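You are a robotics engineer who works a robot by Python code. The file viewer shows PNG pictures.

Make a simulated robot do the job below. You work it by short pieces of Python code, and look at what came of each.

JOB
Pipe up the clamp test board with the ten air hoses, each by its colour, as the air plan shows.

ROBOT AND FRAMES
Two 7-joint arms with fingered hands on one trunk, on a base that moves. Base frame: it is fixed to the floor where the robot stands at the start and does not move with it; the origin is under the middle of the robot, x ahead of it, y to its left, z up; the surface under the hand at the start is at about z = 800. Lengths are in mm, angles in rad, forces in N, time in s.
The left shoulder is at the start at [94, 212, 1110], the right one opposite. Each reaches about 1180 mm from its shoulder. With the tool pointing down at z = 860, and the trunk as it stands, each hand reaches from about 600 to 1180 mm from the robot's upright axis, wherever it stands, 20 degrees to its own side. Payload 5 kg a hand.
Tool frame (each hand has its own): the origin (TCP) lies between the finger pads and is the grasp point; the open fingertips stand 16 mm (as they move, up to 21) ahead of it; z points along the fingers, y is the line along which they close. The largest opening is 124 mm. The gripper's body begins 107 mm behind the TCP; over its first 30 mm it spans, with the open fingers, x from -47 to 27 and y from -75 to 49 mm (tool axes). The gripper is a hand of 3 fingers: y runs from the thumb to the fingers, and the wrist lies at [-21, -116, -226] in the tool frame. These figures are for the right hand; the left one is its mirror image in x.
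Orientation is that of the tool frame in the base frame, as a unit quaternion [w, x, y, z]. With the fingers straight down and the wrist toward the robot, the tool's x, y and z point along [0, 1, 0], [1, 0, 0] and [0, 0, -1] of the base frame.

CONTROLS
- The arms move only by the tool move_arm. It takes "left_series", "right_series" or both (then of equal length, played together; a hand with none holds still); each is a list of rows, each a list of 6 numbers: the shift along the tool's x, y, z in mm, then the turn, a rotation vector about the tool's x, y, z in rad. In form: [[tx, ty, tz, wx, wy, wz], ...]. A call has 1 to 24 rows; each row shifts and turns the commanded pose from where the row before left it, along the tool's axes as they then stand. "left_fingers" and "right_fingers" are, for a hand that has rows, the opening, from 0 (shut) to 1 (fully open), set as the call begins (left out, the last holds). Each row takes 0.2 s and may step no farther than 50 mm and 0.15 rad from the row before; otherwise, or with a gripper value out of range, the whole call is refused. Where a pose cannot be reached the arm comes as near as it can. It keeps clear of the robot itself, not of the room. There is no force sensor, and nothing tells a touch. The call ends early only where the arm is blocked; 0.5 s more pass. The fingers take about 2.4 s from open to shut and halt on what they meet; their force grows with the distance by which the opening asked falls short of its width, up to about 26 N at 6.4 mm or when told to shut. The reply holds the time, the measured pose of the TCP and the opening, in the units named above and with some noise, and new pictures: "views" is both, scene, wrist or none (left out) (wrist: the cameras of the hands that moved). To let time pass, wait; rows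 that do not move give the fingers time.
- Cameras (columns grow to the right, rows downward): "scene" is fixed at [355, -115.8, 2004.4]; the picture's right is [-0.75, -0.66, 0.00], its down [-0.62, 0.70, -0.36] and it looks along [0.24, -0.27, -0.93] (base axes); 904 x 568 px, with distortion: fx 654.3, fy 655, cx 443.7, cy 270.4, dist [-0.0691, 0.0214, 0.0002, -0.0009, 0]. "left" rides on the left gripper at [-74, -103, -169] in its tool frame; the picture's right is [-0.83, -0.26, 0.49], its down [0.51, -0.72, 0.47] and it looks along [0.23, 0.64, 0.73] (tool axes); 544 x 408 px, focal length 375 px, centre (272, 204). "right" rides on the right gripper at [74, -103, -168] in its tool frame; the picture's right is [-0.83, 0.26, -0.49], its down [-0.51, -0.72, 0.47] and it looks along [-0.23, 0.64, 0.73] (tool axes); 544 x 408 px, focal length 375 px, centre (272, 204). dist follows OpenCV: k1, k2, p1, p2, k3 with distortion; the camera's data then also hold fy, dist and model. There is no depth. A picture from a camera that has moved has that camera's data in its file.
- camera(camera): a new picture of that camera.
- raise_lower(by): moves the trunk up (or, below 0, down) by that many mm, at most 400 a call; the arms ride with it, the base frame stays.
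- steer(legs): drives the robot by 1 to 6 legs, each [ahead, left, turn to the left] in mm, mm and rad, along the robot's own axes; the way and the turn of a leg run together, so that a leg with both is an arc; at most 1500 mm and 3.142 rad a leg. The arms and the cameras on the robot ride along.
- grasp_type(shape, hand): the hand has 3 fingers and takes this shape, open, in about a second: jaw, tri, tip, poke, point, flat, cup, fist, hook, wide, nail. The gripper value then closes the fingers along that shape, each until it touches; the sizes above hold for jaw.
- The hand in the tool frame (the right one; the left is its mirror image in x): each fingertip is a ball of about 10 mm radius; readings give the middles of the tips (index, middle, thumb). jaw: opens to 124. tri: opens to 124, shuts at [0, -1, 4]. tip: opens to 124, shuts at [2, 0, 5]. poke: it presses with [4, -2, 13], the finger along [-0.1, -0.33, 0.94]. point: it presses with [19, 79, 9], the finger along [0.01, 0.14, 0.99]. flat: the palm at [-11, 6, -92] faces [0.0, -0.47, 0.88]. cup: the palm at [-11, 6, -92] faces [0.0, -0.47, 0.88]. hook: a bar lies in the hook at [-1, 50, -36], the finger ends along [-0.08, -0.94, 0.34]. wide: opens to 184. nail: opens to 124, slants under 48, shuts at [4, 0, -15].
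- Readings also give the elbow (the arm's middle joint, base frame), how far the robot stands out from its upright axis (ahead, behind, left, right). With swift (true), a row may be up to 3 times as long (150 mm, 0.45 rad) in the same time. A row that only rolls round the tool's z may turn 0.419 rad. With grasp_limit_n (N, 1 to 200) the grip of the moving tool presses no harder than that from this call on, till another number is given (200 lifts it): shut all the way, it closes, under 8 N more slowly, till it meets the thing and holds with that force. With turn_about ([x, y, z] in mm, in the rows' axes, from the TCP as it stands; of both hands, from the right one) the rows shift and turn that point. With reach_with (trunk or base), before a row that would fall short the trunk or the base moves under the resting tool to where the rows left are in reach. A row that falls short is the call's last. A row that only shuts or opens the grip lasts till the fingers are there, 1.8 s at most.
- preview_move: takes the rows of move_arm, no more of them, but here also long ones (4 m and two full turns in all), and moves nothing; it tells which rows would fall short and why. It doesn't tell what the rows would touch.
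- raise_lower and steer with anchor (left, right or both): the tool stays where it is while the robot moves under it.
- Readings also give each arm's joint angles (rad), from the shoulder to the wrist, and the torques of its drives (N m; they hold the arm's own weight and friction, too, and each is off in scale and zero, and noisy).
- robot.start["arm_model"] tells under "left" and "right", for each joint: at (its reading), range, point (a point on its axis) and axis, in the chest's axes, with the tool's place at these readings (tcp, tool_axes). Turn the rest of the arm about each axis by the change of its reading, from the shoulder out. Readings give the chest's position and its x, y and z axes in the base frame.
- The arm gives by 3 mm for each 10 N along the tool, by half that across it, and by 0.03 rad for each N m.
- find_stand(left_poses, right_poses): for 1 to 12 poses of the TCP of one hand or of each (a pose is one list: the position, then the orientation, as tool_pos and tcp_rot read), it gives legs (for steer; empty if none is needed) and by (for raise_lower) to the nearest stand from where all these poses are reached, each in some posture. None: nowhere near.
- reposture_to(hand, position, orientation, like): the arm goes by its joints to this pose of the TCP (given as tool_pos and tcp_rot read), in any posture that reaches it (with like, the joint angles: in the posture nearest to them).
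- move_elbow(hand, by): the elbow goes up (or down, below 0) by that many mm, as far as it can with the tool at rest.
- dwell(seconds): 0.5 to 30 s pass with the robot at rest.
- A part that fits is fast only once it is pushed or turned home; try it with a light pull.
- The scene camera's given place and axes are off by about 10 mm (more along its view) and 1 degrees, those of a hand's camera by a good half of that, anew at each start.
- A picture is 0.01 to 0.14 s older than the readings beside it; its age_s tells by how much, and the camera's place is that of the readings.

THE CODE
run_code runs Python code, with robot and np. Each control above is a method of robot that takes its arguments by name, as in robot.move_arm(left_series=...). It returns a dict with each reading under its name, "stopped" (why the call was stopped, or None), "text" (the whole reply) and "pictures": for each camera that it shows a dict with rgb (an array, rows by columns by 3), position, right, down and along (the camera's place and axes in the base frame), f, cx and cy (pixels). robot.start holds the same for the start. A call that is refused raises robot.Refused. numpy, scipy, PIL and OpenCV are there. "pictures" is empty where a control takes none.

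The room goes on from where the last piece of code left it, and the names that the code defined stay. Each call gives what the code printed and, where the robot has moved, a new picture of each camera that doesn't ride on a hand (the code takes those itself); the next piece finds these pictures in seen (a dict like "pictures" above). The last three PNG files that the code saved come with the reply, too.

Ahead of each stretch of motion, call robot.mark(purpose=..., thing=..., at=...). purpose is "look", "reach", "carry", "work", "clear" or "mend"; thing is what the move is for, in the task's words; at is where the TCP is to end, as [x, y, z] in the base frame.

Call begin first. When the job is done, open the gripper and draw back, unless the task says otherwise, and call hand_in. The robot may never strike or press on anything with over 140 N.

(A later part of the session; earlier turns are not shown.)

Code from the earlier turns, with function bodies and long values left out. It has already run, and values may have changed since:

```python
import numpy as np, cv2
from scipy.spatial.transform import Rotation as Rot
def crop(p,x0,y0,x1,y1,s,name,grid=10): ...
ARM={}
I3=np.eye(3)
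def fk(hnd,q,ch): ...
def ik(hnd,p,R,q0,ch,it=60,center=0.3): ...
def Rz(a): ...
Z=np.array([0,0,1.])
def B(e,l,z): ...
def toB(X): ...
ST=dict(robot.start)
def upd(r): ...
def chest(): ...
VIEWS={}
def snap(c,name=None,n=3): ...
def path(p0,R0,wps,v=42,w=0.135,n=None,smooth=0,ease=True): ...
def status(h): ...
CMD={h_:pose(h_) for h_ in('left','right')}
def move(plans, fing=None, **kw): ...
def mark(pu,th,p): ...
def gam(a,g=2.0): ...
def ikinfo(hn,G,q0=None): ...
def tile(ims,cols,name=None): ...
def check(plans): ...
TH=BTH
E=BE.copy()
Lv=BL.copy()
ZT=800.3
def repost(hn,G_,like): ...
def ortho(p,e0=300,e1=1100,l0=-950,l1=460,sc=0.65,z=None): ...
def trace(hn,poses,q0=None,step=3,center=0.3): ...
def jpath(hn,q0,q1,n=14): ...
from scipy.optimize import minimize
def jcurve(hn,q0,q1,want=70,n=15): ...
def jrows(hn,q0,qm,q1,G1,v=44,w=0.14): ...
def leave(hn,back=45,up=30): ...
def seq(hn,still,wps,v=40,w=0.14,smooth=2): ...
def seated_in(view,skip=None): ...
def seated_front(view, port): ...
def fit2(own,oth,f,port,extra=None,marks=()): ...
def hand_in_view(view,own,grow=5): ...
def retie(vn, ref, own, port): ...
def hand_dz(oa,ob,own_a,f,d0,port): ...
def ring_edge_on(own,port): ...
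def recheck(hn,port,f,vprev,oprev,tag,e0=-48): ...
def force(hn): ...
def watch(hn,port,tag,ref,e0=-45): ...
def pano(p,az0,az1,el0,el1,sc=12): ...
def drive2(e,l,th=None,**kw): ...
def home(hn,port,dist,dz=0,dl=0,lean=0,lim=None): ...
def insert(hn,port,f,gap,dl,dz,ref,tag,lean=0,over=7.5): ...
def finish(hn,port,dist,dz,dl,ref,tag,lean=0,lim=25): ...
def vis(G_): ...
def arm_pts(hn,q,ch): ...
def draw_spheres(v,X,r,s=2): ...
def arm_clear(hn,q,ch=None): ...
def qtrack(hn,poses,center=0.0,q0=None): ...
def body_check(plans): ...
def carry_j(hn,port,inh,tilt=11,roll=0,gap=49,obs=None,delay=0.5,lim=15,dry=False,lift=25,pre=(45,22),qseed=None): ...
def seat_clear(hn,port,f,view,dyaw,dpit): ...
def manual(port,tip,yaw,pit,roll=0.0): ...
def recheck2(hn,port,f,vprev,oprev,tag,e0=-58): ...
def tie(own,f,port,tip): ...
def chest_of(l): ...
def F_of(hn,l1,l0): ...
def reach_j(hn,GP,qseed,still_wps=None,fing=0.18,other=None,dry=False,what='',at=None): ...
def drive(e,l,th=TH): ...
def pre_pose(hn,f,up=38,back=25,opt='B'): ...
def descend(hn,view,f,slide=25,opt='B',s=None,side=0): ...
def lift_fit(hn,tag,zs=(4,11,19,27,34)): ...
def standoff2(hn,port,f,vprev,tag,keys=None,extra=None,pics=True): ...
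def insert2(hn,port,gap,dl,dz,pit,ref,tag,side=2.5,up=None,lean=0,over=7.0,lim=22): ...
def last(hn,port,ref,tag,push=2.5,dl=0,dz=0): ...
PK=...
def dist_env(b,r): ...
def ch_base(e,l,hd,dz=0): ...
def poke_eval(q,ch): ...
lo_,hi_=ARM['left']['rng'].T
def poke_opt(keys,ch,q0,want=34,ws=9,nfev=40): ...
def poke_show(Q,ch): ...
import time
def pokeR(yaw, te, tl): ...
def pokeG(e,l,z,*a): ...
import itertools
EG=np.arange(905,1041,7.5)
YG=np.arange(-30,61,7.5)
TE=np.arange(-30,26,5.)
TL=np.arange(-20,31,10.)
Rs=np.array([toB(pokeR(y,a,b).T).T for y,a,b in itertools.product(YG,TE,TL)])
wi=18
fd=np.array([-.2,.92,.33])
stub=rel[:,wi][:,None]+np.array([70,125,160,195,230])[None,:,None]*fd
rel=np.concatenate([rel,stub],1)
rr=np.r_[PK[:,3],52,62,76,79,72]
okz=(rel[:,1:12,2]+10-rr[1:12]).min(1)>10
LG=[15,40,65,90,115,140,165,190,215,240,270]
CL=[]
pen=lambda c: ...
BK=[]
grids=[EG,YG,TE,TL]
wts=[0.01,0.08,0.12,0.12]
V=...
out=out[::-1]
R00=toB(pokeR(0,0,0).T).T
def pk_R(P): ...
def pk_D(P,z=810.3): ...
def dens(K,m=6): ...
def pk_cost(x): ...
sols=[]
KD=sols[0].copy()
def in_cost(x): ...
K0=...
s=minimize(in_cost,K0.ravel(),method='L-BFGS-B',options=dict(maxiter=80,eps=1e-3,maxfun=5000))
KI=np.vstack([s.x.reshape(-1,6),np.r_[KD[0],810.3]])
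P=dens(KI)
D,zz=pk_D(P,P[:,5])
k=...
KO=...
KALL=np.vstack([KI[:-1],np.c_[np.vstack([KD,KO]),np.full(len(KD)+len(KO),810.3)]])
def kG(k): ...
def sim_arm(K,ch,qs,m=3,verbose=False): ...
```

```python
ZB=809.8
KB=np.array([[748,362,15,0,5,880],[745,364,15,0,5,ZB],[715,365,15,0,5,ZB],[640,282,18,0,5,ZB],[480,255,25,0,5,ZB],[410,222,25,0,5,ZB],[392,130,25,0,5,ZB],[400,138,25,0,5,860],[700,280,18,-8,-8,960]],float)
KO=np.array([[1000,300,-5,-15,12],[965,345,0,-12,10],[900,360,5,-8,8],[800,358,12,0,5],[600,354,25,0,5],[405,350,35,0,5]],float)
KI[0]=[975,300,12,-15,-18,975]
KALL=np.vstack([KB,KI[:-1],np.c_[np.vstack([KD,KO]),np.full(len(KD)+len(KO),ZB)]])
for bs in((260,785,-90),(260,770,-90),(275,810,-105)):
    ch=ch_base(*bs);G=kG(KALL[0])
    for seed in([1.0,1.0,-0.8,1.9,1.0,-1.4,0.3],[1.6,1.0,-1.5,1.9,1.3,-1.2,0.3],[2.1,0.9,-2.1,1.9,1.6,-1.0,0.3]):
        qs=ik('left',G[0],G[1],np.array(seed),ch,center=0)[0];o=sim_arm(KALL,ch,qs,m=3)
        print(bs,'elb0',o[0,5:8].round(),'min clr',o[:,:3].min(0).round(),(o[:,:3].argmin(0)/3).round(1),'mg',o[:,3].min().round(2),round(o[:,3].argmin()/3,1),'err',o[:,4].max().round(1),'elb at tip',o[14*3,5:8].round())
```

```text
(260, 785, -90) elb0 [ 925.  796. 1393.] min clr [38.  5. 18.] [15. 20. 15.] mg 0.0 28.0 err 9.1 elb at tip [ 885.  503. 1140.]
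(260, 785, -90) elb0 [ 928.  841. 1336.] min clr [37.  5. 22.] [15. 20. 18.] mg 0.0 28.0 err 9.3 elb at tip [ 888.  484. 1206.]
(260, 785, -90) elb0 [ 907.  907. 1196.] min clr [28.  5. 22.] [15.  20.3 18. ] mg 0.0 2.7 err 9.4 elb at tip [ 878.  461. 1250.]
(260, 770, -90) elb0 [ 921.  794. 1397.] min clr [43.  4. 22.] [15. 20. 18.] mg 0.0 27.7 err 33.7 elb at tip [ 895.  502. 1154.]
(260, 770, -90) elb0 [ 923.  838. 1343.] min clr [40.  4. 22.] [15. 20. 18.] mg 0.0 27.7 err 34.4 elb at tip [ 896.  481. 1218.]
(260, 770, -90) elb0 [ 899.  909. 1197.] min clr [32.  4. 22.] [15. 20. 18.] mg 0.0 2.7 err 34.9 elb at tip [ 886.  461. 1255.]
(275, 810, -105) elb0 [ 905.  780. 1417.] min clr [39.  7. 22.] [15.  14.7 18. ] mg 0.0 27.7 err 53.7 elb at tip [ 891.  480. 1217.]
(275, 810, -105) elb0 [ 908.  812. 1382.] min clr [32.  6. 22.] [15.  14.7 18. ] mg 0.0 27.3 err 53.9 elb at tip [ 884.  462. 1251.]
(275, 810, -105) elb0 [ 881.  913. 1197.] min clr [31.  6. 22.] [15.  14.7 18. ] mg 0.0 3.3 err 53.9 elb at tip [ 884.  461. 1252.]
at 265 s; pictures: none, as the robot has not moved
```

```python
bs=(260,785,-90);ch=ch_base(*bs);G=kG(KALL[0]);qs=ik('left',G[0],G[1],np.array([1.6,1.0,-1.5,1.9,1.3,-1.2,0.3]),ch,center=0)[0]
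o=sim_arm(KALL,ch,qs,m=3,verbose=True)
for i in(14,15,16,18,20,21):
    p,R,pts,b,r,D=poke_eval(o[i*3,8:],ch);print(i,D.min(0).round(),D.argmin(0),b[D[:,1].argmin()].round(),r[D[:,1].argmin()],'wrist',toB(pts[5]).round())
tile([draw_spheres(snap('scene',None,n=2),*arm_pts('left',ST['left_joint angles'],chest()))],1)
```

```text
[748. 362.  15.   0.   5. 880.] clr [224.  59. 257.] mg 0.19 err 0.0 elb [ 928.  841. 1336.] [ 1.45  1.96 -1.6   2.32  0.91 -0.33  0.5 ]
[745. 364.  15.   0.   5. 810.] clr [226.  49. 259.] mg 0.26 err 0.0 elb [ 938.  821. 1289.] [ 1.62  1.87 -1.89  2.26  0.6  -0.31  0.72]
[715. 365.  15.   0.   5. 810.] clr [231.  47. 265.] mg 0.2 err 0.0 elb [ 940.  817. 1276.] [ 1.7   1.85 -1.96  2.31  0.5  -0.38  0.81]
[640. 282.  18.   0.   5. 810.] clr [178.  36. 211.] mg 0.23 err 0.0 elb [ 951.  704. 1241.] [ 1.79  1.6  -1.96  2.28  0.47 -0.54  0.94]
[480. 255.  25.   0.   5. 810.] clr [185.  69. 219.] mg 0.16 err 0.0 elb [ 918.  551. 1204.] [ 1.78  1.27 -1.95  2.35  0.34 -0.79  1.15]
[410. 222.  25.   0.   5. 810.] clr [165. 110. 198.] mg 0.21 err 0.0 elb [ 877.  470. 1185.] [ 1.78  1.08 -1.91  2.3   0.36 -0.91  1.24]
[392. 130.  25.   0.   5. 810.] clr [112. 147. 146.] mg 0.42 err 0.0 elb [ 840.  417. 1191.] [ 1.83  0.95 -1.89  2.09  0.5  -0.83  1.17]
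[400. 138.  25.   0.   5. 860.] clr [119. 132. 153.] mg 0.35 err 0.0 elb [ 855.  431. 1218.] [ 1.92  1.   -1.88  2.16  0.6  -0.86  1.12]
[700. 280.  18.  -8.  -8. 960.] clr [117.  36. 149.] mg 0.23 err 0.0 elb [ 951.  731. 1242.] [ 2.26  1.68 -1.92  2.28  1.25 -1.08  0.32]
[975. 300.  12. -15. -18. 975.] clr [110.  16. 144.] mg 0.69 err 0.0 elb [ 947.  774. 1233.] [ 2.28  1.77 -1.84  1.81  1.41 -1.26 -0.25]
[991. 217.  13. -16. -22. 970.] clr [65.  8. 84.] mg 0.69 err 0.0 elb [ 949.  669. 1259.] [ 2.26  1.54 -1.88  1.56  1.48 -1.26 -0.3 ]
[976. 139.  19. -14. -24. 958.] clr [70. 14. 74.] mg 0.67 err 0.0 elb [ 929.  572. 1273.] [ 2.2   1.33 -1.9   1.31  1.66 -1.25 -0.46]
[948.  69.  22.  -8. -23. 918.] clr [43. 17. 59.] mg 0.68 err 0.0 elb [ 897.  494. 1261.] [ 2.08  1.16 -1.88  1.06  1.87 -1.18 -0.57]
[914.  21.  20.   2. -13. 852.] clr [40. 12. 36.] mg 0.76 err 0.0 elb [ 888.  481. 1223.] [ 1.91  1.12 -1.8   0.99  2.09 -0.94 -0.64]
[911.  18.  15.   5. -11. 810.] clr [42. 12. 29.] mg 0.73 err 0.0 elb [ 888.  484. 1206.] [ 1.83  1.12 -1.8   0.99  2.14 -0.82 -0.58]
[957.  40.  36. -13. -13. 810.] clr [37.  8. 24.] mg 0.75 err 0.0 elb [ 877.  465. 1209.] [ 1.86  1.08 -1.82  0.91  2.02 -0.99 -0.98]
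[992.  66.  58. -27.  -6. 810.] clr [42. 14. 33.] mg 0.72 err 0.0 elb [ 888.  482. 1218.] [ 1.89  1.12 -1.85  1.    1.89 -1.02 -1.3 ]
[1008.   88.   53.  -31.   -4.  810.] clr [61. 22. 26.] mg 0.67 err 0.0 elb [ 911.  526. 1228.] [ 1.92  1.23 -1.89  1.17  1.73 -0.88 -1.12]
[1018.  107.   36.  -30.  -10.  810.] clr [70. 17. 22.] mg 0.64 err 0.0 elb [ 920.  549. 1233.] [ 1.95  1.28 -1.93  1.24  1.6  -0.82 -0.78]
[1025.  129.   14.  -23.  -13.  810.] clr [69. 11. 25.] mg 0.62 err 0.0 elb [ 932.  583. 1237.] [ 1.96  1.36 -1.95  1.33  1.43 -0.75 -0.3 ]
[1022.  162.   -2.  -15.   -5.  810.] clr [80.  5. 60.] mg 0.61 err 0.0 elb [ 947.  657. 1240.] [ 1.94  1.51 -1.95  1.52  1.16 -0.58  0.23]
[1015.  203.   -7.  -13.    8.  810.] clr [147.   8. 143.] mg 0.55 err 0.0 elb [ 951.  733. 1244.] [ 1.93  1.67 -2.02  1.69  0.61 -0.36  0.86]
[1011.  240.   -8.  -17.   15.  810.] clr [176.  22. 187.] mg 0.35 err 0.0 elb [ 945.  787. 1231.] [ 2.09  1.78 -2.22  1.8   0.05 -0.38  1.31]
[1000.  300.   -5.  -15.   12.  810.] clr [223.  25. 236.] mg 0.5 err 0.0 elb [ 937.  831. 1253.] [ 1.91  1.87 -2.07  1.88  0.21 -0.32  1.11]
[965. 345.   0. -12.  10. 810.] clr [252.  35. 271.] mg 0.55 err 0.0 elb [ 930.  853. 1283.] [ 1.74  1.93 -1.96  1.96  0.31 -0.24  1.  ]
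[900. 360.   5.  -8.   8. 810.] clr [246.  47. 273.] mg 0.45 err 0.0 elb [ 931.  847. 1305.] [ 1.59  1.93 -1.86  2.06  0.39 -0.23  0.93]
[800. 358.  12.   0.   5. 810.] clr [221.  46. 253.] mg 0.36 err 0.0 elb [ 938.  805. 1324.] [ 1.35  1.88 -1.66  2.16  0.56 -0.19  0.83]
[600. 354.  25.   0.   5. 810.] clr [246.  36. 280.] mg 0.09 err 0.0 elb [ 951.  730. 1256.] [ 1.52  1.67 -1.81  2.42  0.32 -0.52  0.96]
[405. 350.  35.   0.   5. 810.] clr [238.  79. 272.] mg 0.0 err 9.3 elb [ 908.  544. 1157.] [ 1.53  1.21 -1.81  2.51  0.22 -0.93  1.08]
14 [21. 12. 29.] [19 25 19] [1026.   84. 1058.] 29.0 wrist [ 987.   82. 1049.]
15 [37.  8. 13.] [43 25 19] [1030.   64. 1079.] 29.0 wrist [ 993.   62. 1065.]
16 [42. 14. 29.] [42 24 19] [1024.   61. 1068.] 29.0 wrist [ 988.   77. 1068.]
18 [66. 17. 22.] [19 43 34] [ 971.  324. 1140.] 79.0 wrist [ 982.  145. 1063.]
20 [60.  5. 24.] [19 43 14] [ 983.  435. 1132.] 79.0 wrist [ 983.  260. 1046.]
21 [113.   8.  28.] [14 43  3] [ 980.  521. 1116.] 79.0 wrist [ 975.  354. 1016.]
Traceback (most recent call last):
  File "code218", line 5, in <module>
    tile([draw_spheres(snap('scene',None,n=2),*arm_pts('left',ST['left_joint angles'],chest()))],1)
          ~~~~~~~~~~~~^^^^^^^^^^^^^^^^^^^^^^^^^^^^^^^^^^^^^^^^^^^^^^^^^^^^^^^^^^^^^^^^^^^^^^^^^
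  File "code169", line 15, in draw_spheres
    cv2.fillPoly(m,[np.round((proj(q,x+rr*(np.cos(an)[:,None]*b+np.sin(an)[:,None]*c))+.5)*s).astype(np.int32)],1)
                              ~~~~^^^^^^^^^^^^^^^^^^^^^^^^^^^^^^^^^^^^^^^^^^^^^^^^^^^^
  File "code2", line 17, in proj
    uv,_=cv2.projectPoints(Xc,np.zeros(3),np.zeros(3),K(p),np.array(p.get('dist',np.zeros(5)),float))
                                                      ~^^^
TypeError: 'numpy.ndarray' object is not callable
at 265 s; pictures: none, as the robot has not moved
```

```python
import linecache,types,re
src=''.join(linecache.getlines('code2'));m=re.search(r'def K\(.*?(?=\ndef |\Z)',src,re.S);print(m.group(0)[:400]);exec(m.group(0).split('\n\n')[0])
used={}
def names_of(co):
    s=set(co.co_names)
    for c in co.co_consts:
        if isinstance(c,types.CodeType): s|=names_of(c)
    return s
for n,f in list(globals().items()):
    if isinstance(f,types.FunctionType) and f.__code__.co_filename.startswith('code'):
        for g in names_of(f.__code__):
            if g in globals(): used.setdefault(g,[]).append((n,f.__code__.co_filename))
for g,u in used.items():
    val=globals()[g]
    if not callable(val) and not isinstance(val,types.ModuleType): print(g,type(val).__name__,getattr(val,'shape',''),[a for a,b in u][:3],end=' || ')
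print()
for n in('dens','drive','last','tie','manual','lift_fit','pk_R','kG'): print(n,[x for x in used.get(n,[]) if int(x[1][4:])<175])
```

```text
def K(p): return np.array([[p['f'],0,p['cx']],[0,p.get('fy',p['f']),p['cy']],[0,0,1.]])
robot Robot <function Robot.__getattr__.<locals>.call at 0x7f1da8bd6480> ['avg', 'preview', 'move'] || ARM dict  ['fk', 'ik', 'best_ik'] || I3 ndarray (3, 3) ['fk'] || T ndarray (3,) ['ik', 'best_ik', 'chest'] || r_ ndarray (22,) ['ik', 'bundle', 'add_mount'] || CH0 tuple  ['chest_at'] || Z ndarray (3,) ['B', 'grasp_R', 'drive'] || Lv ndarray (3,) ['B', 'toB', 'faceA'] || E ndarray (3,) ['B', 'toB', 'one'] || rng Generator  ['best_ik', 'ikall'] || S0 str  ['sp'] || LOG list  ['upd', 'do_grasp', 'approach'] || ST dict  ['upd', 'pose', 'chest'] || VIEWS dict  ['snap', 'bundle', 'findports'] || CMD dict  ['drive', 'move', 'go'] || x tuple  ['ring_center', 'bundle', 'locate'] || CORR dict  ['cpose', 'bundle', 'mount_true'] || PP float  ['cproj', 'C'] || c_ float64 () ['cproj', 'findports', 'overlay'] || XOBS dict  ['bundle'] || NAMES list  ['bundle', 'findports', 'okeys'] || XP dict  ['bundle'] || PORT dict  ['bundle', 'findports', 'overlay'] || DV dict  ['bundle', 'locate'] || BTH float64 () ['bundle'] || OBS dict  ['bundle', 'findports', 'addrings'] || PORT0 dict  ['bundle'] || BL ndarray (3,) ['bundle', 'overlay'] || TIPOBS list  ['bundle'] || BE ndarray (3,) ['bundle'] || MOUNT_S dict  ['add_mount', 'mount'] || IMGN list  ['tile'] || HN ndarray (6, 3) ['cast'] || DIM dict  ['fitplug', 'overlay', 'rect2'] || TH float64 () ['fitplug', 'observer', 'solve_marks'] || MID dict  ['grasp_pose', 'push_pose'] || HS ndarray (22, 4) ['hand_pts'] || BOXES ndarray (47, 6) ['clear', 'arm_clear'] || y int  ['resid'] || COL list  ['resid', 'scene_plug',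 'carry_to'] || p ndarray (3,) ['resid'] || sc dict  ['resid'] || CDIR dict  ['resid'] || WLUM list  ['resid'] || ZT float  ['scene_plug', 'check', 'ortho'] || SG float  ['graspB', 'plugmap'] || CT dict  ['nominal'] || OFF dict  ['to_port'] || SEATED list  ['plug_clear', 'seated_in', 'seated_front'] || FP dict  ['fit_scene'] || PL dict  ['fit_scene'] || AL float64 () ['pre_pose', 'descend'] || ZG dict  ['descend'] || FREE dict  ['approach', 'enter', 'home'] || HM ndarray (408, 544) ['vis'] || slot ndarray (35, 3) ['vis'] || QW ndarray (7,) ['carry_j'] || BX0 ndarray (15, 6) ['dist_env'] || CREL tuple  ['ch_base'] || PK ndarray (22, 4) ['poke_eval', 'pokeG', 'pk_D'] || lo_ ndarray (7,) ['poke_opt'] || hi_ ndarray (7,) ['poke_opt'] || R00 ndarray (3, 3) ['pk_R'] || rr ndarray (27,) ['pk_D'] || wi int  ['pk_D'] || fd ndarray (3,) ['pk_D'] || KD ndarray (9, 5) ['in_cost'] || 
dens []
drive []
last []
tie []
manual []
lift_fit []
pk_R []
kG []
at 265 s; pictures: none, as the robot has not moved
```

```python
TB=np.stack([E,Lv,Z])
def fk_b(Qb,t,Rc):
    m=ARM['left'];n=len(Qb);R=np.broadcast_to(Rc,(n,3,3)).copy();t=t.copy();pts=np.zeros((n,7,3));axs=np.zeros((n,7,3));d=Qb-m['at']
    for i in range(7):
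        pts[:,i]=R@m['pt'][i]+t;axs[:,i]=R@m['ax'][i]
        R=R@(I3+np.sin(d[:,i])[:,None,None]*m['Kx'][i]+(1-np.cos(d[:,i]))[:,None,None]*m['K2'][i]);t=pts[:,i]-R@m['pt'][i]
    return R@m['tcp']+t,R@m['Rt'],pts,axs
RA=np.r_[PK[:18,3],PK[19:,3],[29]*18,52,62,76,79,72,52,58,60,80]
def sph_b(Qb,t,Rc):
    p,R,pts,axs=fk_b(Qb,t,Rc);X=p[:,None]+np.einsum('nij,kj->nki',R,np.delete(PK,18,0)[:,:3]);w=pts[:,5];a5=axs[:,4]*np.sign(((pts[:,3]-w)*axs[:,4]).sum(1))[:,None];a6=axs[:,5]
    u=np.cross(a6,a5);u/=np.linalg.norm(u,axis=1)[:,None];v_=np.cross(a6,u);an=np.arange(6)*np.pi/3
    W=[w+a6*s+24*(u*np.cos(a)+v_*np.sin(a)) for s in(-32,0,32) for a in an]+[w+a5*s for s in(70,125,160,195,230,290,350,400)]+[pts[:,3]]
    return np.concatenate([X,np.stack(W,1)],1),p,R,pts,axs
def env_b(b):
    de=np.maximum(np.maximum(834-b[...,0],b[...,0]-850),0);Db=np.sqrt(de**2+np.maximum(b[...,1]-198,0)**2)
    dp=np.maximum(((b[...,0]-985)+(b[...,2]-803)*.369)/1.066,0);dp=np.maximum(dp,846-b[...,0]);Dr=np.hypot(dp,np.maximum(np.abs(b[...,1]-159)-7,0))
    return np.stack([Db,1067-b[...,0],Dr],-1)-RA[:,None]
HD=-90;c00,Rc0=ch_base(0,0,HD);c00=TB@c00;Rc0=TB@Rc0
NI=4;NK=15;MS=3;tt=np.linspace(0,NK-1,(NK-1)*MS+1);WI=np.stack([np.interp(tt,np.arange(NK),np.eye(NK)[j]) for j in range(NK)],1)
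def costs(Xs):
    n=len(Xs);Qk=Xs[:,:-2].reshape(n,NK,7);be=Xs[:,-2:]*300;Qd=np.einsum('dk,nkj->ndj',WI,Qk);nd=Qd.shape[1]
    t=np.repeat(c00+np.c_[be,np.zeros(n)],nd,0);b,p,R,pts,axs=sph_b(Qd.reshape(-1,7),t,Rc0);Dd=env_b(b).reshape(n,nd,-1,3);b=b.reshape(n,nd,-1,3)
    c=np.exp(-(np.clip(Dd,0,None)-20)/3.0).sum((1,2,3))*0.5+np.maximum(-Dd,0).sum((1,2,3))*130
    tip=b[:,::MS,0];c+=((tip[:,NI:,2]-ZB)**2).sum(1)*2+(tip[:,NI-1,2]-850)**2*.05+((tip[:,NI-1,:2]-tip[:,NI,:2])**2).sum(1)*.02
    c+=(tip[:,NI,0]-(940-0.34*tip[:,NI,1]-18))**2*1+np.maximum(12-tip[:,NI,1],0)**2*.05+(tip[:,0,1]-300)**2*.1+(tip[:,-1,1]-335)**2*.1+(tip[:,-1,0]-975)**2*.02
    c+=(np.maximum(10-np.diff(tip[:,NI:,1],axis=1),0)**2).sum(1)*.3+(np.diff(tip,axis=1)**2).sum((1,2))*0.001
    c+=(np.maximum(13-(b[:,:,1:12,2]-RA[1:12]-ZT),0)**2).sum((1,2))*.3
    dq=np.diff(Qk,axis=1);c+=(dq**2).sum((1,2))*22+(np.maximum(0.3-np.minimum(Qk-lo_,hi_-Qk),0)**2).sum((1,2))*500+(np.maximum(Qk[:,:,5]+0.35,0)**2).sum(1)*300
    Jm=np.concatenate([np.cross(axs,p[:,None]-pts)/300,axs],2).reshape(n,nd,7,6)[:,1::MS];nv=np.linalg.svd(Jm)[0][...,6];c+=((nv*dq).sum(2)**2).sum(1)*1500
    c+=np.maximum(388-np.hypot(be[:,0]-365,be[:,1]-405),0)**2*.3
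    return c
def fg(x):
    Xs=np.vstack([x,x+np.eye(len(x))*1e-5]);c=costs(Xs);return c[0],(c[1:]-c[0])/1e-5
idx=[9,11,12,13,14,15,16,17,18,19,20,21,22,23,24];xo=np.r_[o[np.array(idx)*3,8:].ravel(),260/300,785/300]
def runopt(xo,T_=45):
    t0=time.time()
    while time.time()-t0<T_:
        s=minimize(fg,xo,jac=True,method='L-BFGS-B',options=dict(maxiter=40,maxcor=30));xo=s.x
    print('cost',round(s.fun,1),'base',(xo[-2:]*300).round());Qd=WI@xo[:-2].reshape(NK,7);b,p,R,pts,axs=sph_b(Qd,np.repeat([c00+np.r_[xo[-2:]*300,0]],len(Qd),0),Rc0);Dd=env_b(b)
    for i in range(0,len(Qd),MS): print(b[i,0].round(),Dd[max(0,i-1):i+2].min((0,1)).round(),Dd[i].argmin(0),'z',R[i,:,2].round(2),'y',R[i,:,1].round(2),Qd[i].round(2),pts[i,3].round())
    return xo
xo=runopt(xo)
tile([draw_spheres(snap('scene',None,n=2),*arm_pts('left',ST['left_joint angles'],chest()))],1)
```

```text
cost 179.3 base [248. 774.]
[1005.  299.  949.] [45. 23. 25.] [35 42 14] z [ 0.43  0.52 -0.74] y [-0.17 -0.75 -0.64] [ 2.22  1.63 -1.89  1.68  1.3  -1.44 -0.33] [ 939.  697. 1249.]
[1004.  189.  953.] [31. 22. 21.] [18 42  3] z [ 0.4   0.48 -0.78] y [-0.25 -0.76 -0.6 ] [ 2.2   1.4  -1.9   1.4   1.46 -1.36 -0.44] [ 926.  593. 1267.]
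[969.  93. 917.] [29. 26. 21.] [18 23 18] z [ 0.27  0.44 -0.86] y [-0.39 -0.77 -0.51] [ 2.08  1.19 -1.88  1.09  1.75 -1.25 -0.62] [ 891.  495. 1261.]
[923.  19. 851.] [21. 23. 24.] [18 24 41] z [ 0.08  0.22 -0.97] y [-0.41 -0.88 -0.23] [ 1.91  1.14 -1.79  1.01  2.   -0.95 -0.7 ] [ 879.  475. 1225.]
[918.  14. 810.] [19. 20. 18.] [18 24 40] z [ 0.02  0.17 -0.99] y [-0.34 -0.92 -0.16] [ 1.82  1.14 -1.77  1.    2.07 -0.83 -0.68] [ 879.  479. 1206.]
[999.  24. 810.] [27. 17. 14.] [42 23 41] z [ 0.43  0.14 -0.89] y [-0.57 -0.72 -0.39] [ 1.87  1.09 -1.84  0.92  1.84 -0.9  -1.03] [ 869.  459. 1213.]
[1015.   62.  810.] [33. 22. 23.] [41 23 40] z [ 0.58  0.01 -0.81] y [-0.74 -0.41 -0.54] [ 1.9   1.16 -1.87  1.05  1.75 -0.96 -1.37] [ 885.  487. 1221.]
[1012.   92.  810.] [42. 28. 23.] [41 23 18] z [ 0.56  0.11 -0.82] y [-0.67 -0.52 -0.53] [ 1.92  1.21 -1.89  1.14  1.69 -0.95 -1.15] [ 897.  509. 1228.]
[1022.  122.  810.] [54. 22. 21.] [18 22 33] z [ 0.51  0.24 -0.83] y [-0.48 -0.72 -0.5 ] [ 1.95  1.28 -1.93  1.22  1.58 -0.92 -0.78] [ 908.  537. 1234.]
[1026.  148.  810.] [38. 18. 19.] [18 42 34] z [ 0.38  0.3  -0.88] y [-0.14 -0.92 -0.37] [ 1.97  1.38 -1.95  1.35  1.38 -0.83 -0.21] [ 923.  584. 1239.]
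[1017.  182.  810.] [38. 19. 20.] [18 42 14] z [ 0.25  0.18 -0.95] y [ 0.18 -0.97 -0.14] [ 1.95  1.54 -1.95  1.56  1.06 -0.71  0.41] [ 937.  657. 1241.]
[1004.  224.  810.] [79. 23. 24.] [18 42  4] z [ 0.22 -0.02 -0.98] y [ 0.26 -0.96  0.08] [ 1.93  1.7  -1.99  1.75  0.69 -0.55  0.85] [ 938.  734. 1246.]
[996. 258. 810.] [107.  33.  46.] [14 42  4] z [ 0.26 -0.15 -0.95] y [ 0.18 -0.96  0.2 ] [ 1.97  1.81 -2.09  1.84  0.34 -0.43  1.08] [ 932.  788. 1244.]
[986. 296. 810.] [113.  39.  84.] [ 4 42  3] z [ 0.26 -0.18 -0.95] y [ 0.12 -0.97  0.22] [ 1.97  1.89 -2.11  1.9   0.27 -0.36  1.06] [ 923.  829. 1246.]
[977. 334. 810.] [128.  46. 120.] [ 4 42  4] z [ 0.26 -0.16 -0.95] y [ 0.1  -0.98  0.19] [ 1.9   1.95 -2.06  1.96  0.3  -0.35  1.  ] [ 915.  856. 1259.]
at 265 s; pictures: i150.png
```

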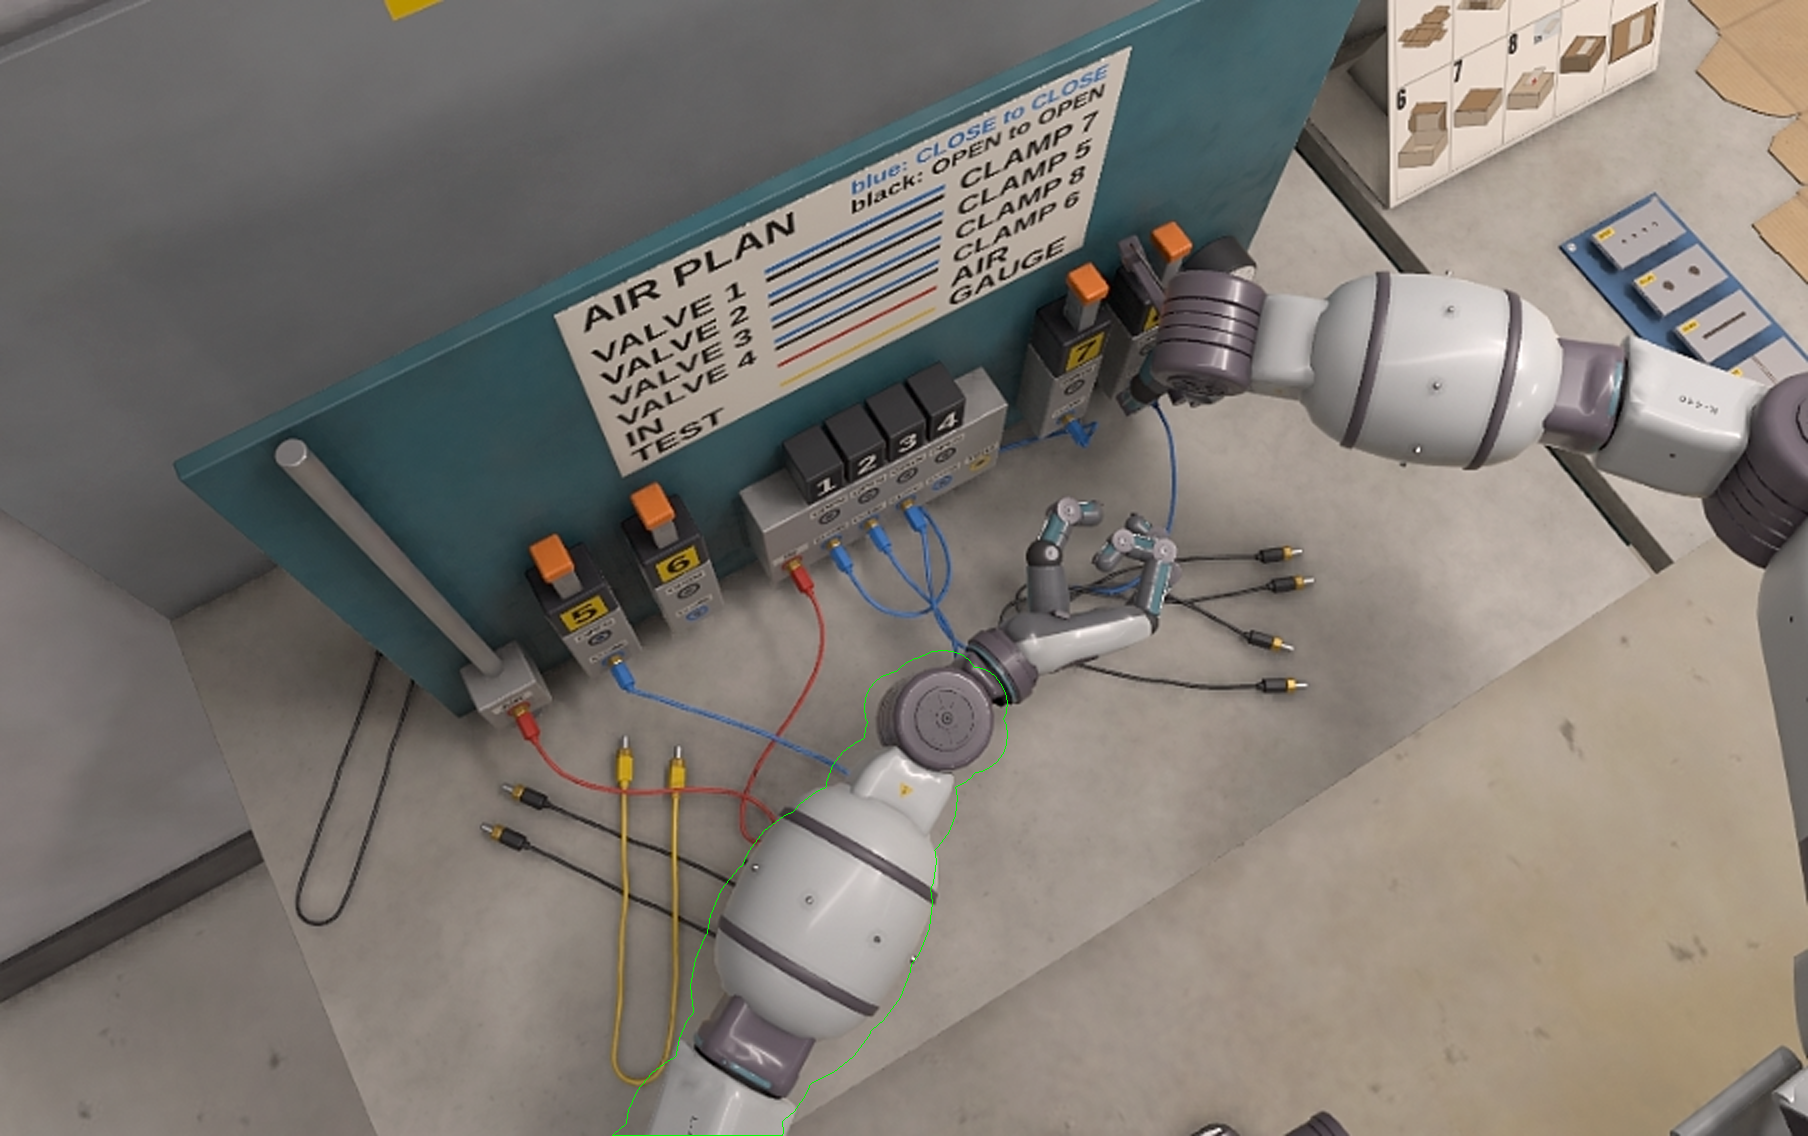

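```python
BS=(248,774,-90);chS=ch_base(*BS);QK=xo[:-2].reshape(NK,7)
KB=np.array([[748,362,30,0,-15,880],[745,364,30,0,-15,ZB],[715,365,30,0,-15,ZB],[640,282,35,0,-15,ZB],[480,255,45,0,-15,ZB],[410,222,45,0,-15,ZB],[392,130,45,0,-15,ZB],[400,138,45,0,-15,870],[720,280,30,-10,-22,960]],float)
KO=np.array([[900,360,10,-10,-2],[800,358,25,-3,-12],[600,354,42,0,-18],[405,350,55,0,-20]],float)
GK=[fk('left',q,chS)[:2] for q in QK];GB=[kG(k) for k in KB];GOUT=[kG(np.r_[k,ZB]) for k in KO]
def track(Gs,q,ch,show=True):
    rows=path(*Gs[0],Gs[1:],v=25,w=0.1,ease=False);o=[]
    for G in [Gs[0]]+rows:
        q,err,mg,pts=ik('left',G[0],G[1],q,ch,it=14,center=0);p,R,pts,b,r,D=poke_eval(q,ch);o.append(np.r_[b[0],D.min(0),mg,err,toB(pts[3]),q])
    o=np.array(o)
    if show:
        for a in list(o[::5])+[o[-1]]: print(a[:3].round(),'clr',a[3:6].round(),'mg',a[6].round(2),'err',a[7].round(1),'elb',a[8:11].round(),a[11:].round(2))
    print('min',o[:,3:7].min(0).round(2));return o
ob=track(([GK[0]]+GB[::-1]),QK[0],chS);qsB=ob[-1,11:]
of=track(GK+GOUT,QK[0],chS)
```

```text
[1005.  299.  949.] clr [47. 27. 44.] mg 0.57 err 0.0 elb [ 939.  696. 1249.] [ 2.22  1.63 -1.89  1.68  1.3  -1.44 -0.33]
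[882. 291. 953.] clr [-10.  43.  23.] mg 0.6 err 0.0 elb [ 939.  700. 1248.] [ 2.24  1.63 -1.88  1.88  1.44 -1.41 -0.21]
[759. 283. 958.] clr [19. 48. 53.] mg 0.48 err 0.0 elb [ 939.  685. 1251.] [ 2.24  1.6  -1.88  2.04  1.55 -1.31 -0.09]
[646. 247. 939.] clr [ 75.  57. 101.] mg 0.43 err 0.0 elb [ 930.  614. 1263.] [ 2.2   1.45 -1.92  2.09  1.58 -1.13  0.03]
[537. 199. 908.] clr [ 75.  87. 107.] mg 0.46 err 0.0 elb [ 900.  516. 1266.] [ 2.13  1.23 -1.93  2.05  1.57 -0.95  0.14]
[428. 150. 878.] clr [ 81. 140. 109.] mg 0.56 err 0.0 elb [ 847.  423. 1254.] [ 2.05  1.01 -1.92  1.96  1.55 -0.8   0.2 ]
[398. 159. 810.] clr [ 84. 159. 118.] mg 0.58 err 0.0 elb [ 828.  400. 1224.] [ 1.95  0.95 -1.96  1.93  1.44 -0.69  0.26]
[464. 247. 810.] clr [108.  99. 141.] mg 0.39 err 0.0 elb [ 888.  492. 1231.] [ 1.96  1.17 -2.01  2.12  1.36 -0.68  0.24]
[583. 272. 810.] clr [115.  60. 143.] mg 0.4 err 0.0 elb [ 927.  599. 1239.] [ 1.99  1.41 -2.04  2.11  1.45 -0.7   0.04]
[683. 330. 810.] clr [100.  48. 134.] mg 0.39 err 0.0 elb [ 939.  715. 1242.] [ 1.99  1.66 -2.04  2.13  1.49 -0.74 -0.11]
[747. 363. 855.] clr [110.  55. 143.] mg 0.39 err 0.0 elb [ 930.  795. 1244.] [ 2.03  1.83 -1.95  2.13  1.61 -0.88 -0.27]
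[748. 362. 880.] clr [109.  57. 142.] mg 0.37 err 0.0 elb [ 929.  803. 1243.] [ 2.05  1.85 -1.91  2.14  1.63 -0.93 -0.27]
min [-9.51 27.12 22.52  0.37]
[1005.  299.  949.] clr [47. 27. 44.] mg 0.57 err 0.0 elb [ 939.  696. 1249.] [ 2.22  1.63 -1.89  1.68  1.3  -1.44 -0.33]
[999. 176. 948.] clr [29. 25. 35.] mg 0.67 err 0.0 elb [ 922.  580. 1268.] [ 2.19  1.38 -1.9   1.37  1.49 -1.34 -0.46]
[956.  72. 899.] clr [30. 26. 22.] mg 0.71 err 0.0 elb [ 888.  490. 1252.] [ 2.04  1.18 -1.85  1.07  1.81 -1.17 -0.63]
[920.  14. 810.] clr [20. 21. 20.] mg 0.8 err 0.0 elb [ 879.  478. 1205.] [ 1.82  1.14 -1.76  1.    2.05 -0.84 -0.7 ]
[995.  23. 810.] clr [27. 17. 15.] mg 0.74 err 0.0 elb [ 869.  460. 1212.] [ 1.87  1.09 -1.83  0.93  1.85 -0.9  -1.02]
[1014.   68.  810.] clr [37. 27. 30.] mg 0.7 err 0.0 elb [ 888.  492. 1222.] [ 1.9   1.17 -1.86  1.07  1.74 -0.96 -1.32]
[1022.  125.  810.] clr [58. 23. 20.] mg 0.65 err 0.0 elb [ 911.  544. 1234.] [ 1.94  1.29 -1.92  1.24  1.56 -0.9  -0.71]
[1023.  157.  810.] clr [38. 18. 19.] mg 0.63 err 0.0 elb [ 928.  605. 1239.] [ 1.96  1.43 -1.93  1.41  1.31 -0.8  -0.06]
[1006.  214.  810.] clr [86. 27. 21.] mg 0.6 err 0.0 elb [ 939.  717. 1245.] [ 1.92  1.66 -1.96  1.71  0.8  -0.59  0.73]
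[978. 328. 810.] clr [131.  47. 126.] mg 0.5 err 0.0 elb [ 916.  852. 1257.] [ 1.91  1.94 -2.07  1.95  0.29 -0.35  1.01]
[877. 360. 810.] clr [101.  54. 131.] mg 0.48 err 0.0 elb [ 923.  761. 1366.] [ 0.99  1.9  -1.32  2.03  1.17 -0.25  0.23]
[752. 357. 810.] clr [107.  54. 140.] mg 0.42 err 0.0 elb [ 933.  718. 1334.] [ 0.83  1.79 -1.05  2.1   1.63 -0.49 -0.23]
[628. 355. 810.] clr [128.  48. 160.] mg 0.31 err 0.0 elb [ 939.  683. 1258.] [ 0.85  1.61 -0.95  2.2   1.52 -0.71 -0.12]
[504. 352. 810.] clr [179.  66. 213.] mg 0.24 err 0.0 elb [ 921.  629. 1151.] [ 0.91  1.36 -0.92  2.27  1.37 -0.93  0.02]
[405. 350. 810.] clr [186. 110. 219.] mg 0.23 err 0.0 elb [ 877.  569. 1066.] [ 0.98  1.12 -0.96  2.28  1.28 -1.09  0.1 ]
min [20.12 17.12 13.71  0.23]
at 265 s; pictures: none, as the robot has not moved
```

```python
KB=np.array([[748,362,30,0,-15,880],[745,364,30,0,-15,ZB],[715,365,30,0,-15,ZB],[640,282,35,0,-15,ZB],[480,255,45,0,-15,ZB],[410,222,45,0,-15,ZB],[392,130,45,0,-15,ZB],[400,140,45,0,-15,865],[700,330,30,-10,-22,940],[900,345,22,-15,-28,950]],float)
KO=np.array([[1000,285,-8,-15,-4],[968,342,5,-13,-12],[900,360,18,-8,-16],[800,358,30,-3,-16],[600,354,42,0,-17],[405,350,52,0,-18]],float)
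GB=[kG(k) for k in KB];GOUT=[kG(np.r_[k,ZB]) for k in KO]
ob=track(([GK[0]]+GB[::-1]),QK[0],chS,show=False);qsB=ob[-1,11:];print(qsB.round(2))
of=track(GK[:12]+GOUT,QK[0],chS)
# the same start pose, seen from the present base
def to_now(G,bs):
    x,y,t=ST['robot x, y, heading'];Rd=Rz(t-(TH+np.radians(bs[2])));return np.array([x,y,0])+Rd@(G[0]-B(bs[0],bs[1],0)),Rd@G[1]
GS0=to_now(GB[0],BS);print('left start now',toB(GS0[0]).round(),ikinfo('left',GS0,qsB))
print(jpath('left',np.array(ST['left_joint angles']),qsB))
for t in np.linspace(0,1,8):
    q=np.array(ST['left_joint angles'])*(1-t)+qsB*t;p,R,pts,axs=fk('left',q,chest());print(toB(p).round(),toB(pts[3]).round(),np.round(arm_clear('left',q)))
```

```text
min [43.98 27.12 44.1   0.31]
[ 2.08  1.85 -1.93  2.14  1.63 -0.94 -0.27]
[1005.  299.  949.] clr [47. 27. 44.] mg 0.57 err 0.0 elb [ 939.  696. 1249.] [ 2.22  1.63 -1.89  1.68  1.3  -1.44 -0.33]
[999. 177. 948.] clr [29. 25. 35.] mg 0.67 err 0.0 elb [ 923.  581. 1268.] [ 2.19  1.38 -1.9   1.37  1.49 -1.34 -0.46]
[956.  73. 899.] clr [30. 26. 22.] mg 0.71 err 0.0 elb [ 888.  490. 1252.] [ 2.04  1.18 -1.85  1.07  1.8  -1.18 -0.63]
[919.  14. 810.] clr [20. 21. 20.] mg 0.8 err 0.0 elb [ 879.  478. 1205.] [ 1.82  1.14 -1.76  1.    2.06 -0.83 -0.69]
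[993.  23. 810.] clr [27. 17. 15.] mg 0.74 err 0.0 elb [ 869.  460. 1212.] [ 1.87  1.09 -1.83  0.93  1.85 -0.9  -1.01]
[1015.   66.  810.] clr [36. 27. 29.] mg 0.7 err 0.0 elb [ 887.  491. 1221.] [ 1.9   1.17 -1.86  1.06  1.74 -0.96 -1.34]
[1022.  124.  810.] clr [59. 24. 20.] mg 0.65 err 0.0 elb [ 910.  542. 1233.] [ 1.94  1.29 -1.92  1.23  1.56 -0.91 -0.72]
[1023.  156.  810.] clr [38. 18. 19.] mg 0.63 err 0.0 elb [ 927.  601. 1239.] [ 1.96  1.42 -1.93  1.4   1.32 -0.8  -0.08]
[1008.  211.  810.] clr [81. 26. 21.] mg 0.61 err 0.0 elb [ 939.  711. 1245.] [ 1.92  1.65 -1.96  1.7   0.83 -0.6   0.69]
[981. 320. 810.] clr [106.  29.  87.] mg 0.67 err 0.0 elb [ 932.  789. 1265.] [ 1.81  1.82 -1.86  1.84  1.11 -0.61  0.2 ]
[875. 359. 810.] clr [ 80.  44. 111.] mg 0.59 err 0.0 elb [ 933.  783. 1269.] [ 1.77  1.81 -1.81  1.92  1.56 -0.76 -0.31]
[751. 357. 810.] clr [105.  50. 137.] mg 0.45 err 0.0 elb [ 937.  751. 1260.] [ 1.77  1.73 -1.83  2.06  1.62 -0.77 -0.33]
[627. 355. 810.] clr [128.  48. 160.] mg 0.31 err 0.0 elb [ 939.  691. 1244.] [ 1.76  1.61 -1.84  2.2   1.51 -0.74 -0.14]
[504. 352. 810.] clr [173.  62. 207.] mg 0.22 err 0.0 elb [ 925.  598. 1218.] [ 1.75  1.4  -1.85  2.29  1.34 -0.74  0.12]
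[405. 350. 810.] clr [166.  96. 199.] mg 0.2 err 0.0 elb [ 891.  507. 1190.] [ 1.74  1.19 -1.83  2.31  1.22 -0.77  0.32]
min [19.54 17.1  13.87  0.2 ]
left start now [367. 267. 883.] err 0.0 mg 0.37 q [ 1.4   1.83 -1.39  2.14  1.74 -0.75 -0.3 ] elbow [ -48.  447. 1314.] wrist [ 339.  344. 1124.]
{'dev': np.float64(259.64151697707075), 'board': np.float64(34.672972393670875), 'table': np.float64(82.95809788710153), 'hands': np.float64(104.3108464870459), 'sink': np.float64(0.14492630542508778), 'len': np.float64(962.6724101017035)}
[ 660. -397.  975.] [326. 209. 972.] [157.  92.]
[ 709. -295.  985.] [ 318.  280. 1038.] [160. 136.]
[ 748. -169.  981.] [ 289.  341. 1103.] [164. 172.]
[756. -25. 966.] [ 240.  391. 1162.] [178. 198.]
[715. 118. 942.] [ 174.  427. 1209.] [219. 226.]
[623. 230. 913.] [  95.  449. 1239.] [286. 251.]
[496. 283. 889.] [   9.  455. 1250.] [370. 270.]
[367. 267. 883.] [ -77.  445. 1239.] [448. 265.]
at 265 s; pictures: none, as the robot has not moved
```

```python
ims=[]
for k in('R107','R89','R109','S106'):
    ims.append(gam(ortho(VIEWS[k],-900,1200,-700,1700,0.33,z=0),1.3))
tile(ims,2)
qI=np.array([1.5,1.35,-1.45,2.12,-0.45,0.25,0.0]);GI1=fk('left',qI,chest())[:2];q0=np.array(ST['left_joint angles'])
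qm=jcurve('left',q0,qI,want=110);pl=jrows('left',q0,qm,qI,GI1,v=44)
still,wps=leave('right');GT=(B(520,-540,960),CMD['right'][1]);pr=seq('right',still,wps+[GT])
check({'left':pl,'right':pr});body_check({'left':pl,'right':pr});qe=trace('left',pl,center=0.0);trace('right',pr,center=0.0,step=30)
print(toB(GI1[0]).round(),jpath('left',qe,qsB))
```

```text
left: n 10 board 112@0 table 86@0 | right: n 12 board 3@2 table 65@0 | hands 123@0 | every row is in reach | every row is in reach
left arm: board 161@0 table 98 | right arm: board 25@0 table 248 | arms apart 119@0
   0 [ 1.23  0.62 -1.12  1.82 -0.9   0.4   0.02] err 0.0 mg 0.69 elb [317. 228. 979.] wr [ 569. -136.  993.]
   3 [ 1.24  0.88 -1.13  1.96 -0.88  0.39  0.13] err 0.0 mg 0.56 elb [ 266.  323. 1038.] wr [ 542.  -23. 1020.]
   6 [ 1.22  1.13 -1.11  2.06 -0.83  0.36  0.23] err 0.0 mg 0.45 elb [ 195.  394. 1103.] wr [ 501.   79. 1047.]
   9 [ 1.17  1.33 -1.07  2.12 -0.75  0.3   0.26] err 0.0 mg 0.39 elb [ 130.  432. 1159.] wr [ 461.  152. 1066.]
   0 [ 1.8   0.8  -1.57  1.56 -2.03  1.55 -0.62] err 0.0 mg 0.46 elb [ 368. -766. 1181.] wr [ 705. -487. 1110.]
   11 [ 1.86  1.19 -1.53  2.29 -1.95  1.75 -0.35] err 0.0 mg 0.23 elb [ 226. -879. 1225.] wr [ 460. -503. 1204.]
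[613. -31. 976.] {'dev': np.float64(181.34280363427283), 'board': np.float64(139.22374000819678), 'table': np.float64(84.91457679995642), 'hands': np.float64(395.61701612860406), 'sink': np.float64(0.0), 'len': np.float64(593.4815137266069)}
at 265 s; pictures: scene, i151.png
```

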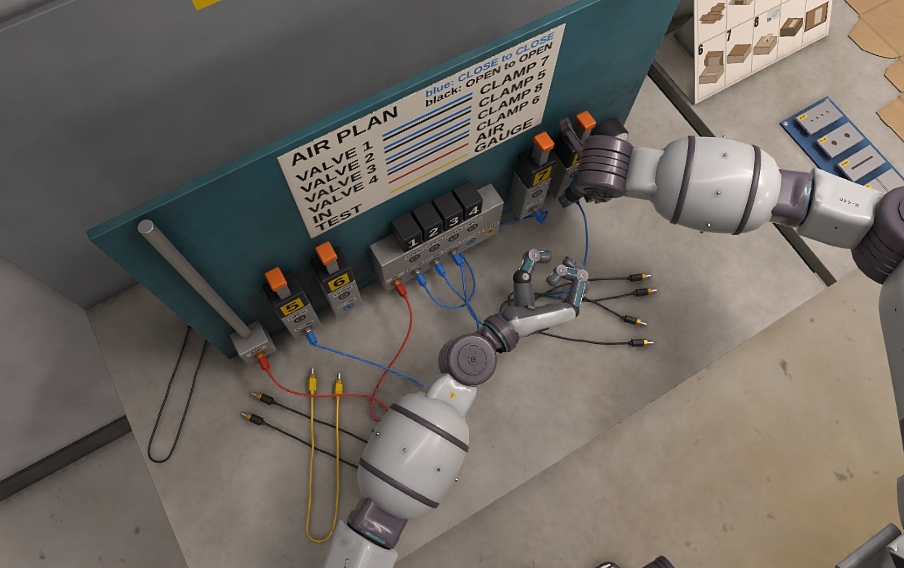

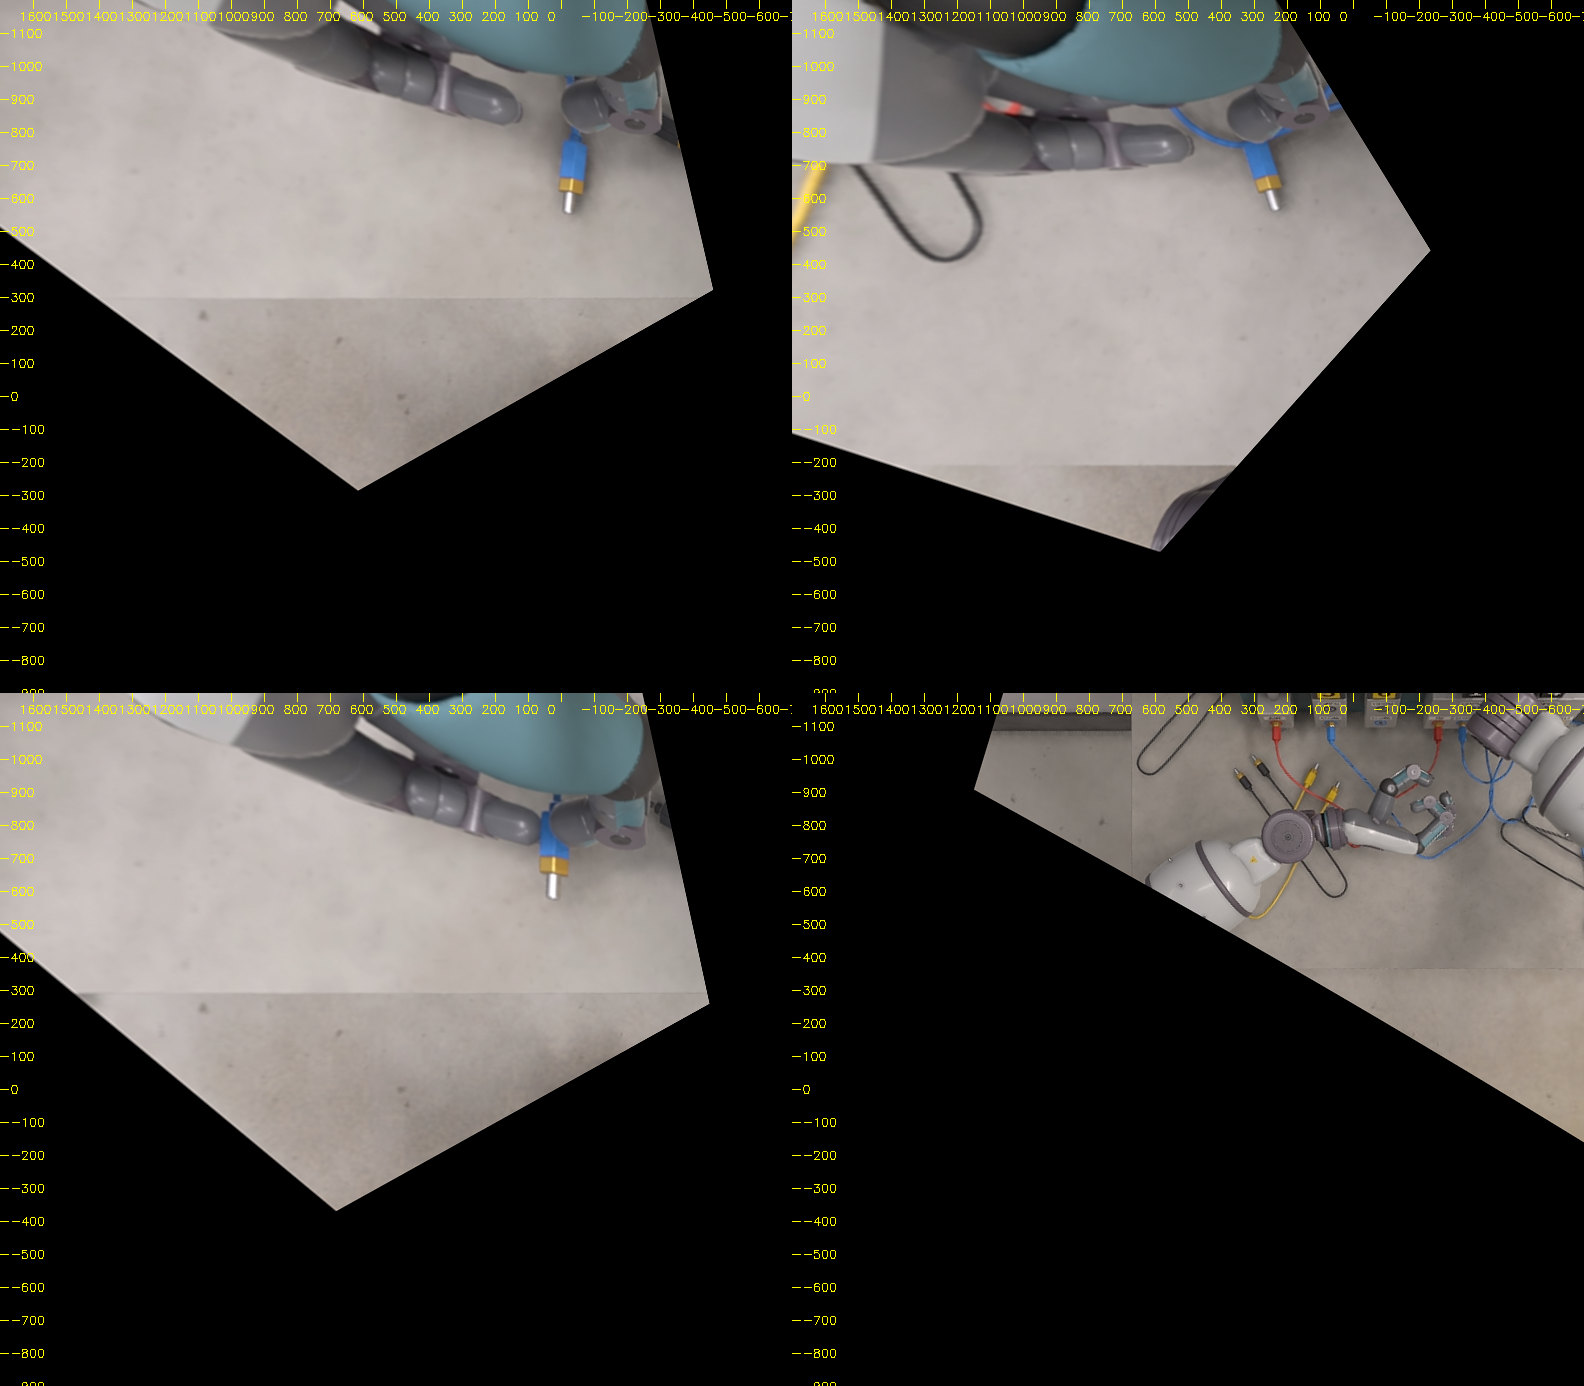

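```python
still,wps=leave('right');GT=(B(560,-540,940),CMD['right'][1]);pr=seq('right',still,wps+[GT])
mark('clear','blue hose plug in CLAMP 8 CLOSE',GT[0]);move({'left':pl,'right':pr},{'right':0.18})
print(jpath('left',np.array(ST['left_joint angles']),qsB))
mark('reach','black hose beside the board',GB[1][0])
repost('left',GS0,qsB)
r=upd(robot.grasp_type(shape='poke',hand='left'));status('left');print(ST['left_fingertips'],r.get('stopped'))
sc=snap('scene','S114',n=5);vl=snap('left','L114',n=2)
tile([gam(crop(sc,0,0,904,568,2,None,50),1.2)],1);tile([gam(crop(vl,0,0,544,408,2,None,20),1.3)],1)
```

```text
left t 267.5 B [611.6 -28.5 977.1] open 20.3 tips [-5.8, 20.1, -13.0] [-2.5, -20.7, -15.6] q [1.169, 1.33, -1.079, 2.124, -0.771, 0.291, 0.286] elb [ 127.  432. 1161.]
   err [-1.8  2.6  1. ] [ 6. -4.  6.]
right t 267.5 B [ 559.3 -538.7  940.9] open 22.6 tips [4.7, 21.2, -14.1] [3.4, -21.9, -16.7] q [1.84, 1.127, -1.541, 2.175, -1.976, 1.709, -0.393] elb [ 247. -863. 1218.]
   err [-0.7  1.3  0.9] [-2. -0.  1.]
{'dev': np.float64(181.26316220875768), 'board': np.float64(142.43940460749502), 'table': np.float64(86.73269501903405), 'hands': np.float64(417.04610153669773), 'sink': np.float64(0.0), 'len': np.float64(591.7484846405926)}
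left t 272.4 B [366.4 267.6 884. ] open 20.3 tips [-5.8, 20.1, -13.0] [-2.5, -20.7, -15.6] q [1.936, 1.836, -1.815, 2.142, 1.653, -0.904, -0.267] elb [ -73.  447. 1256.]
   err [-0.1  0.3  0.6] [-2. -2.  2.]
left t 274.0 B [366.4 267.7 884. ] open 0.0 tips [-2.9, 8.8, 6.3] [-13.2, -0.2, -45.7] q [1.936, 1.838, -1.815, 2.142, 1.653, -0.904, -0.269] elb [ -73.  447. 1256.]
[[-2.9, 8.8, 6.3], [13.3, -4.4, -52.5], [-13.2, -0.2, -45.7]] None
at 274 s; pictures: scene, i152.png, i153.png
```

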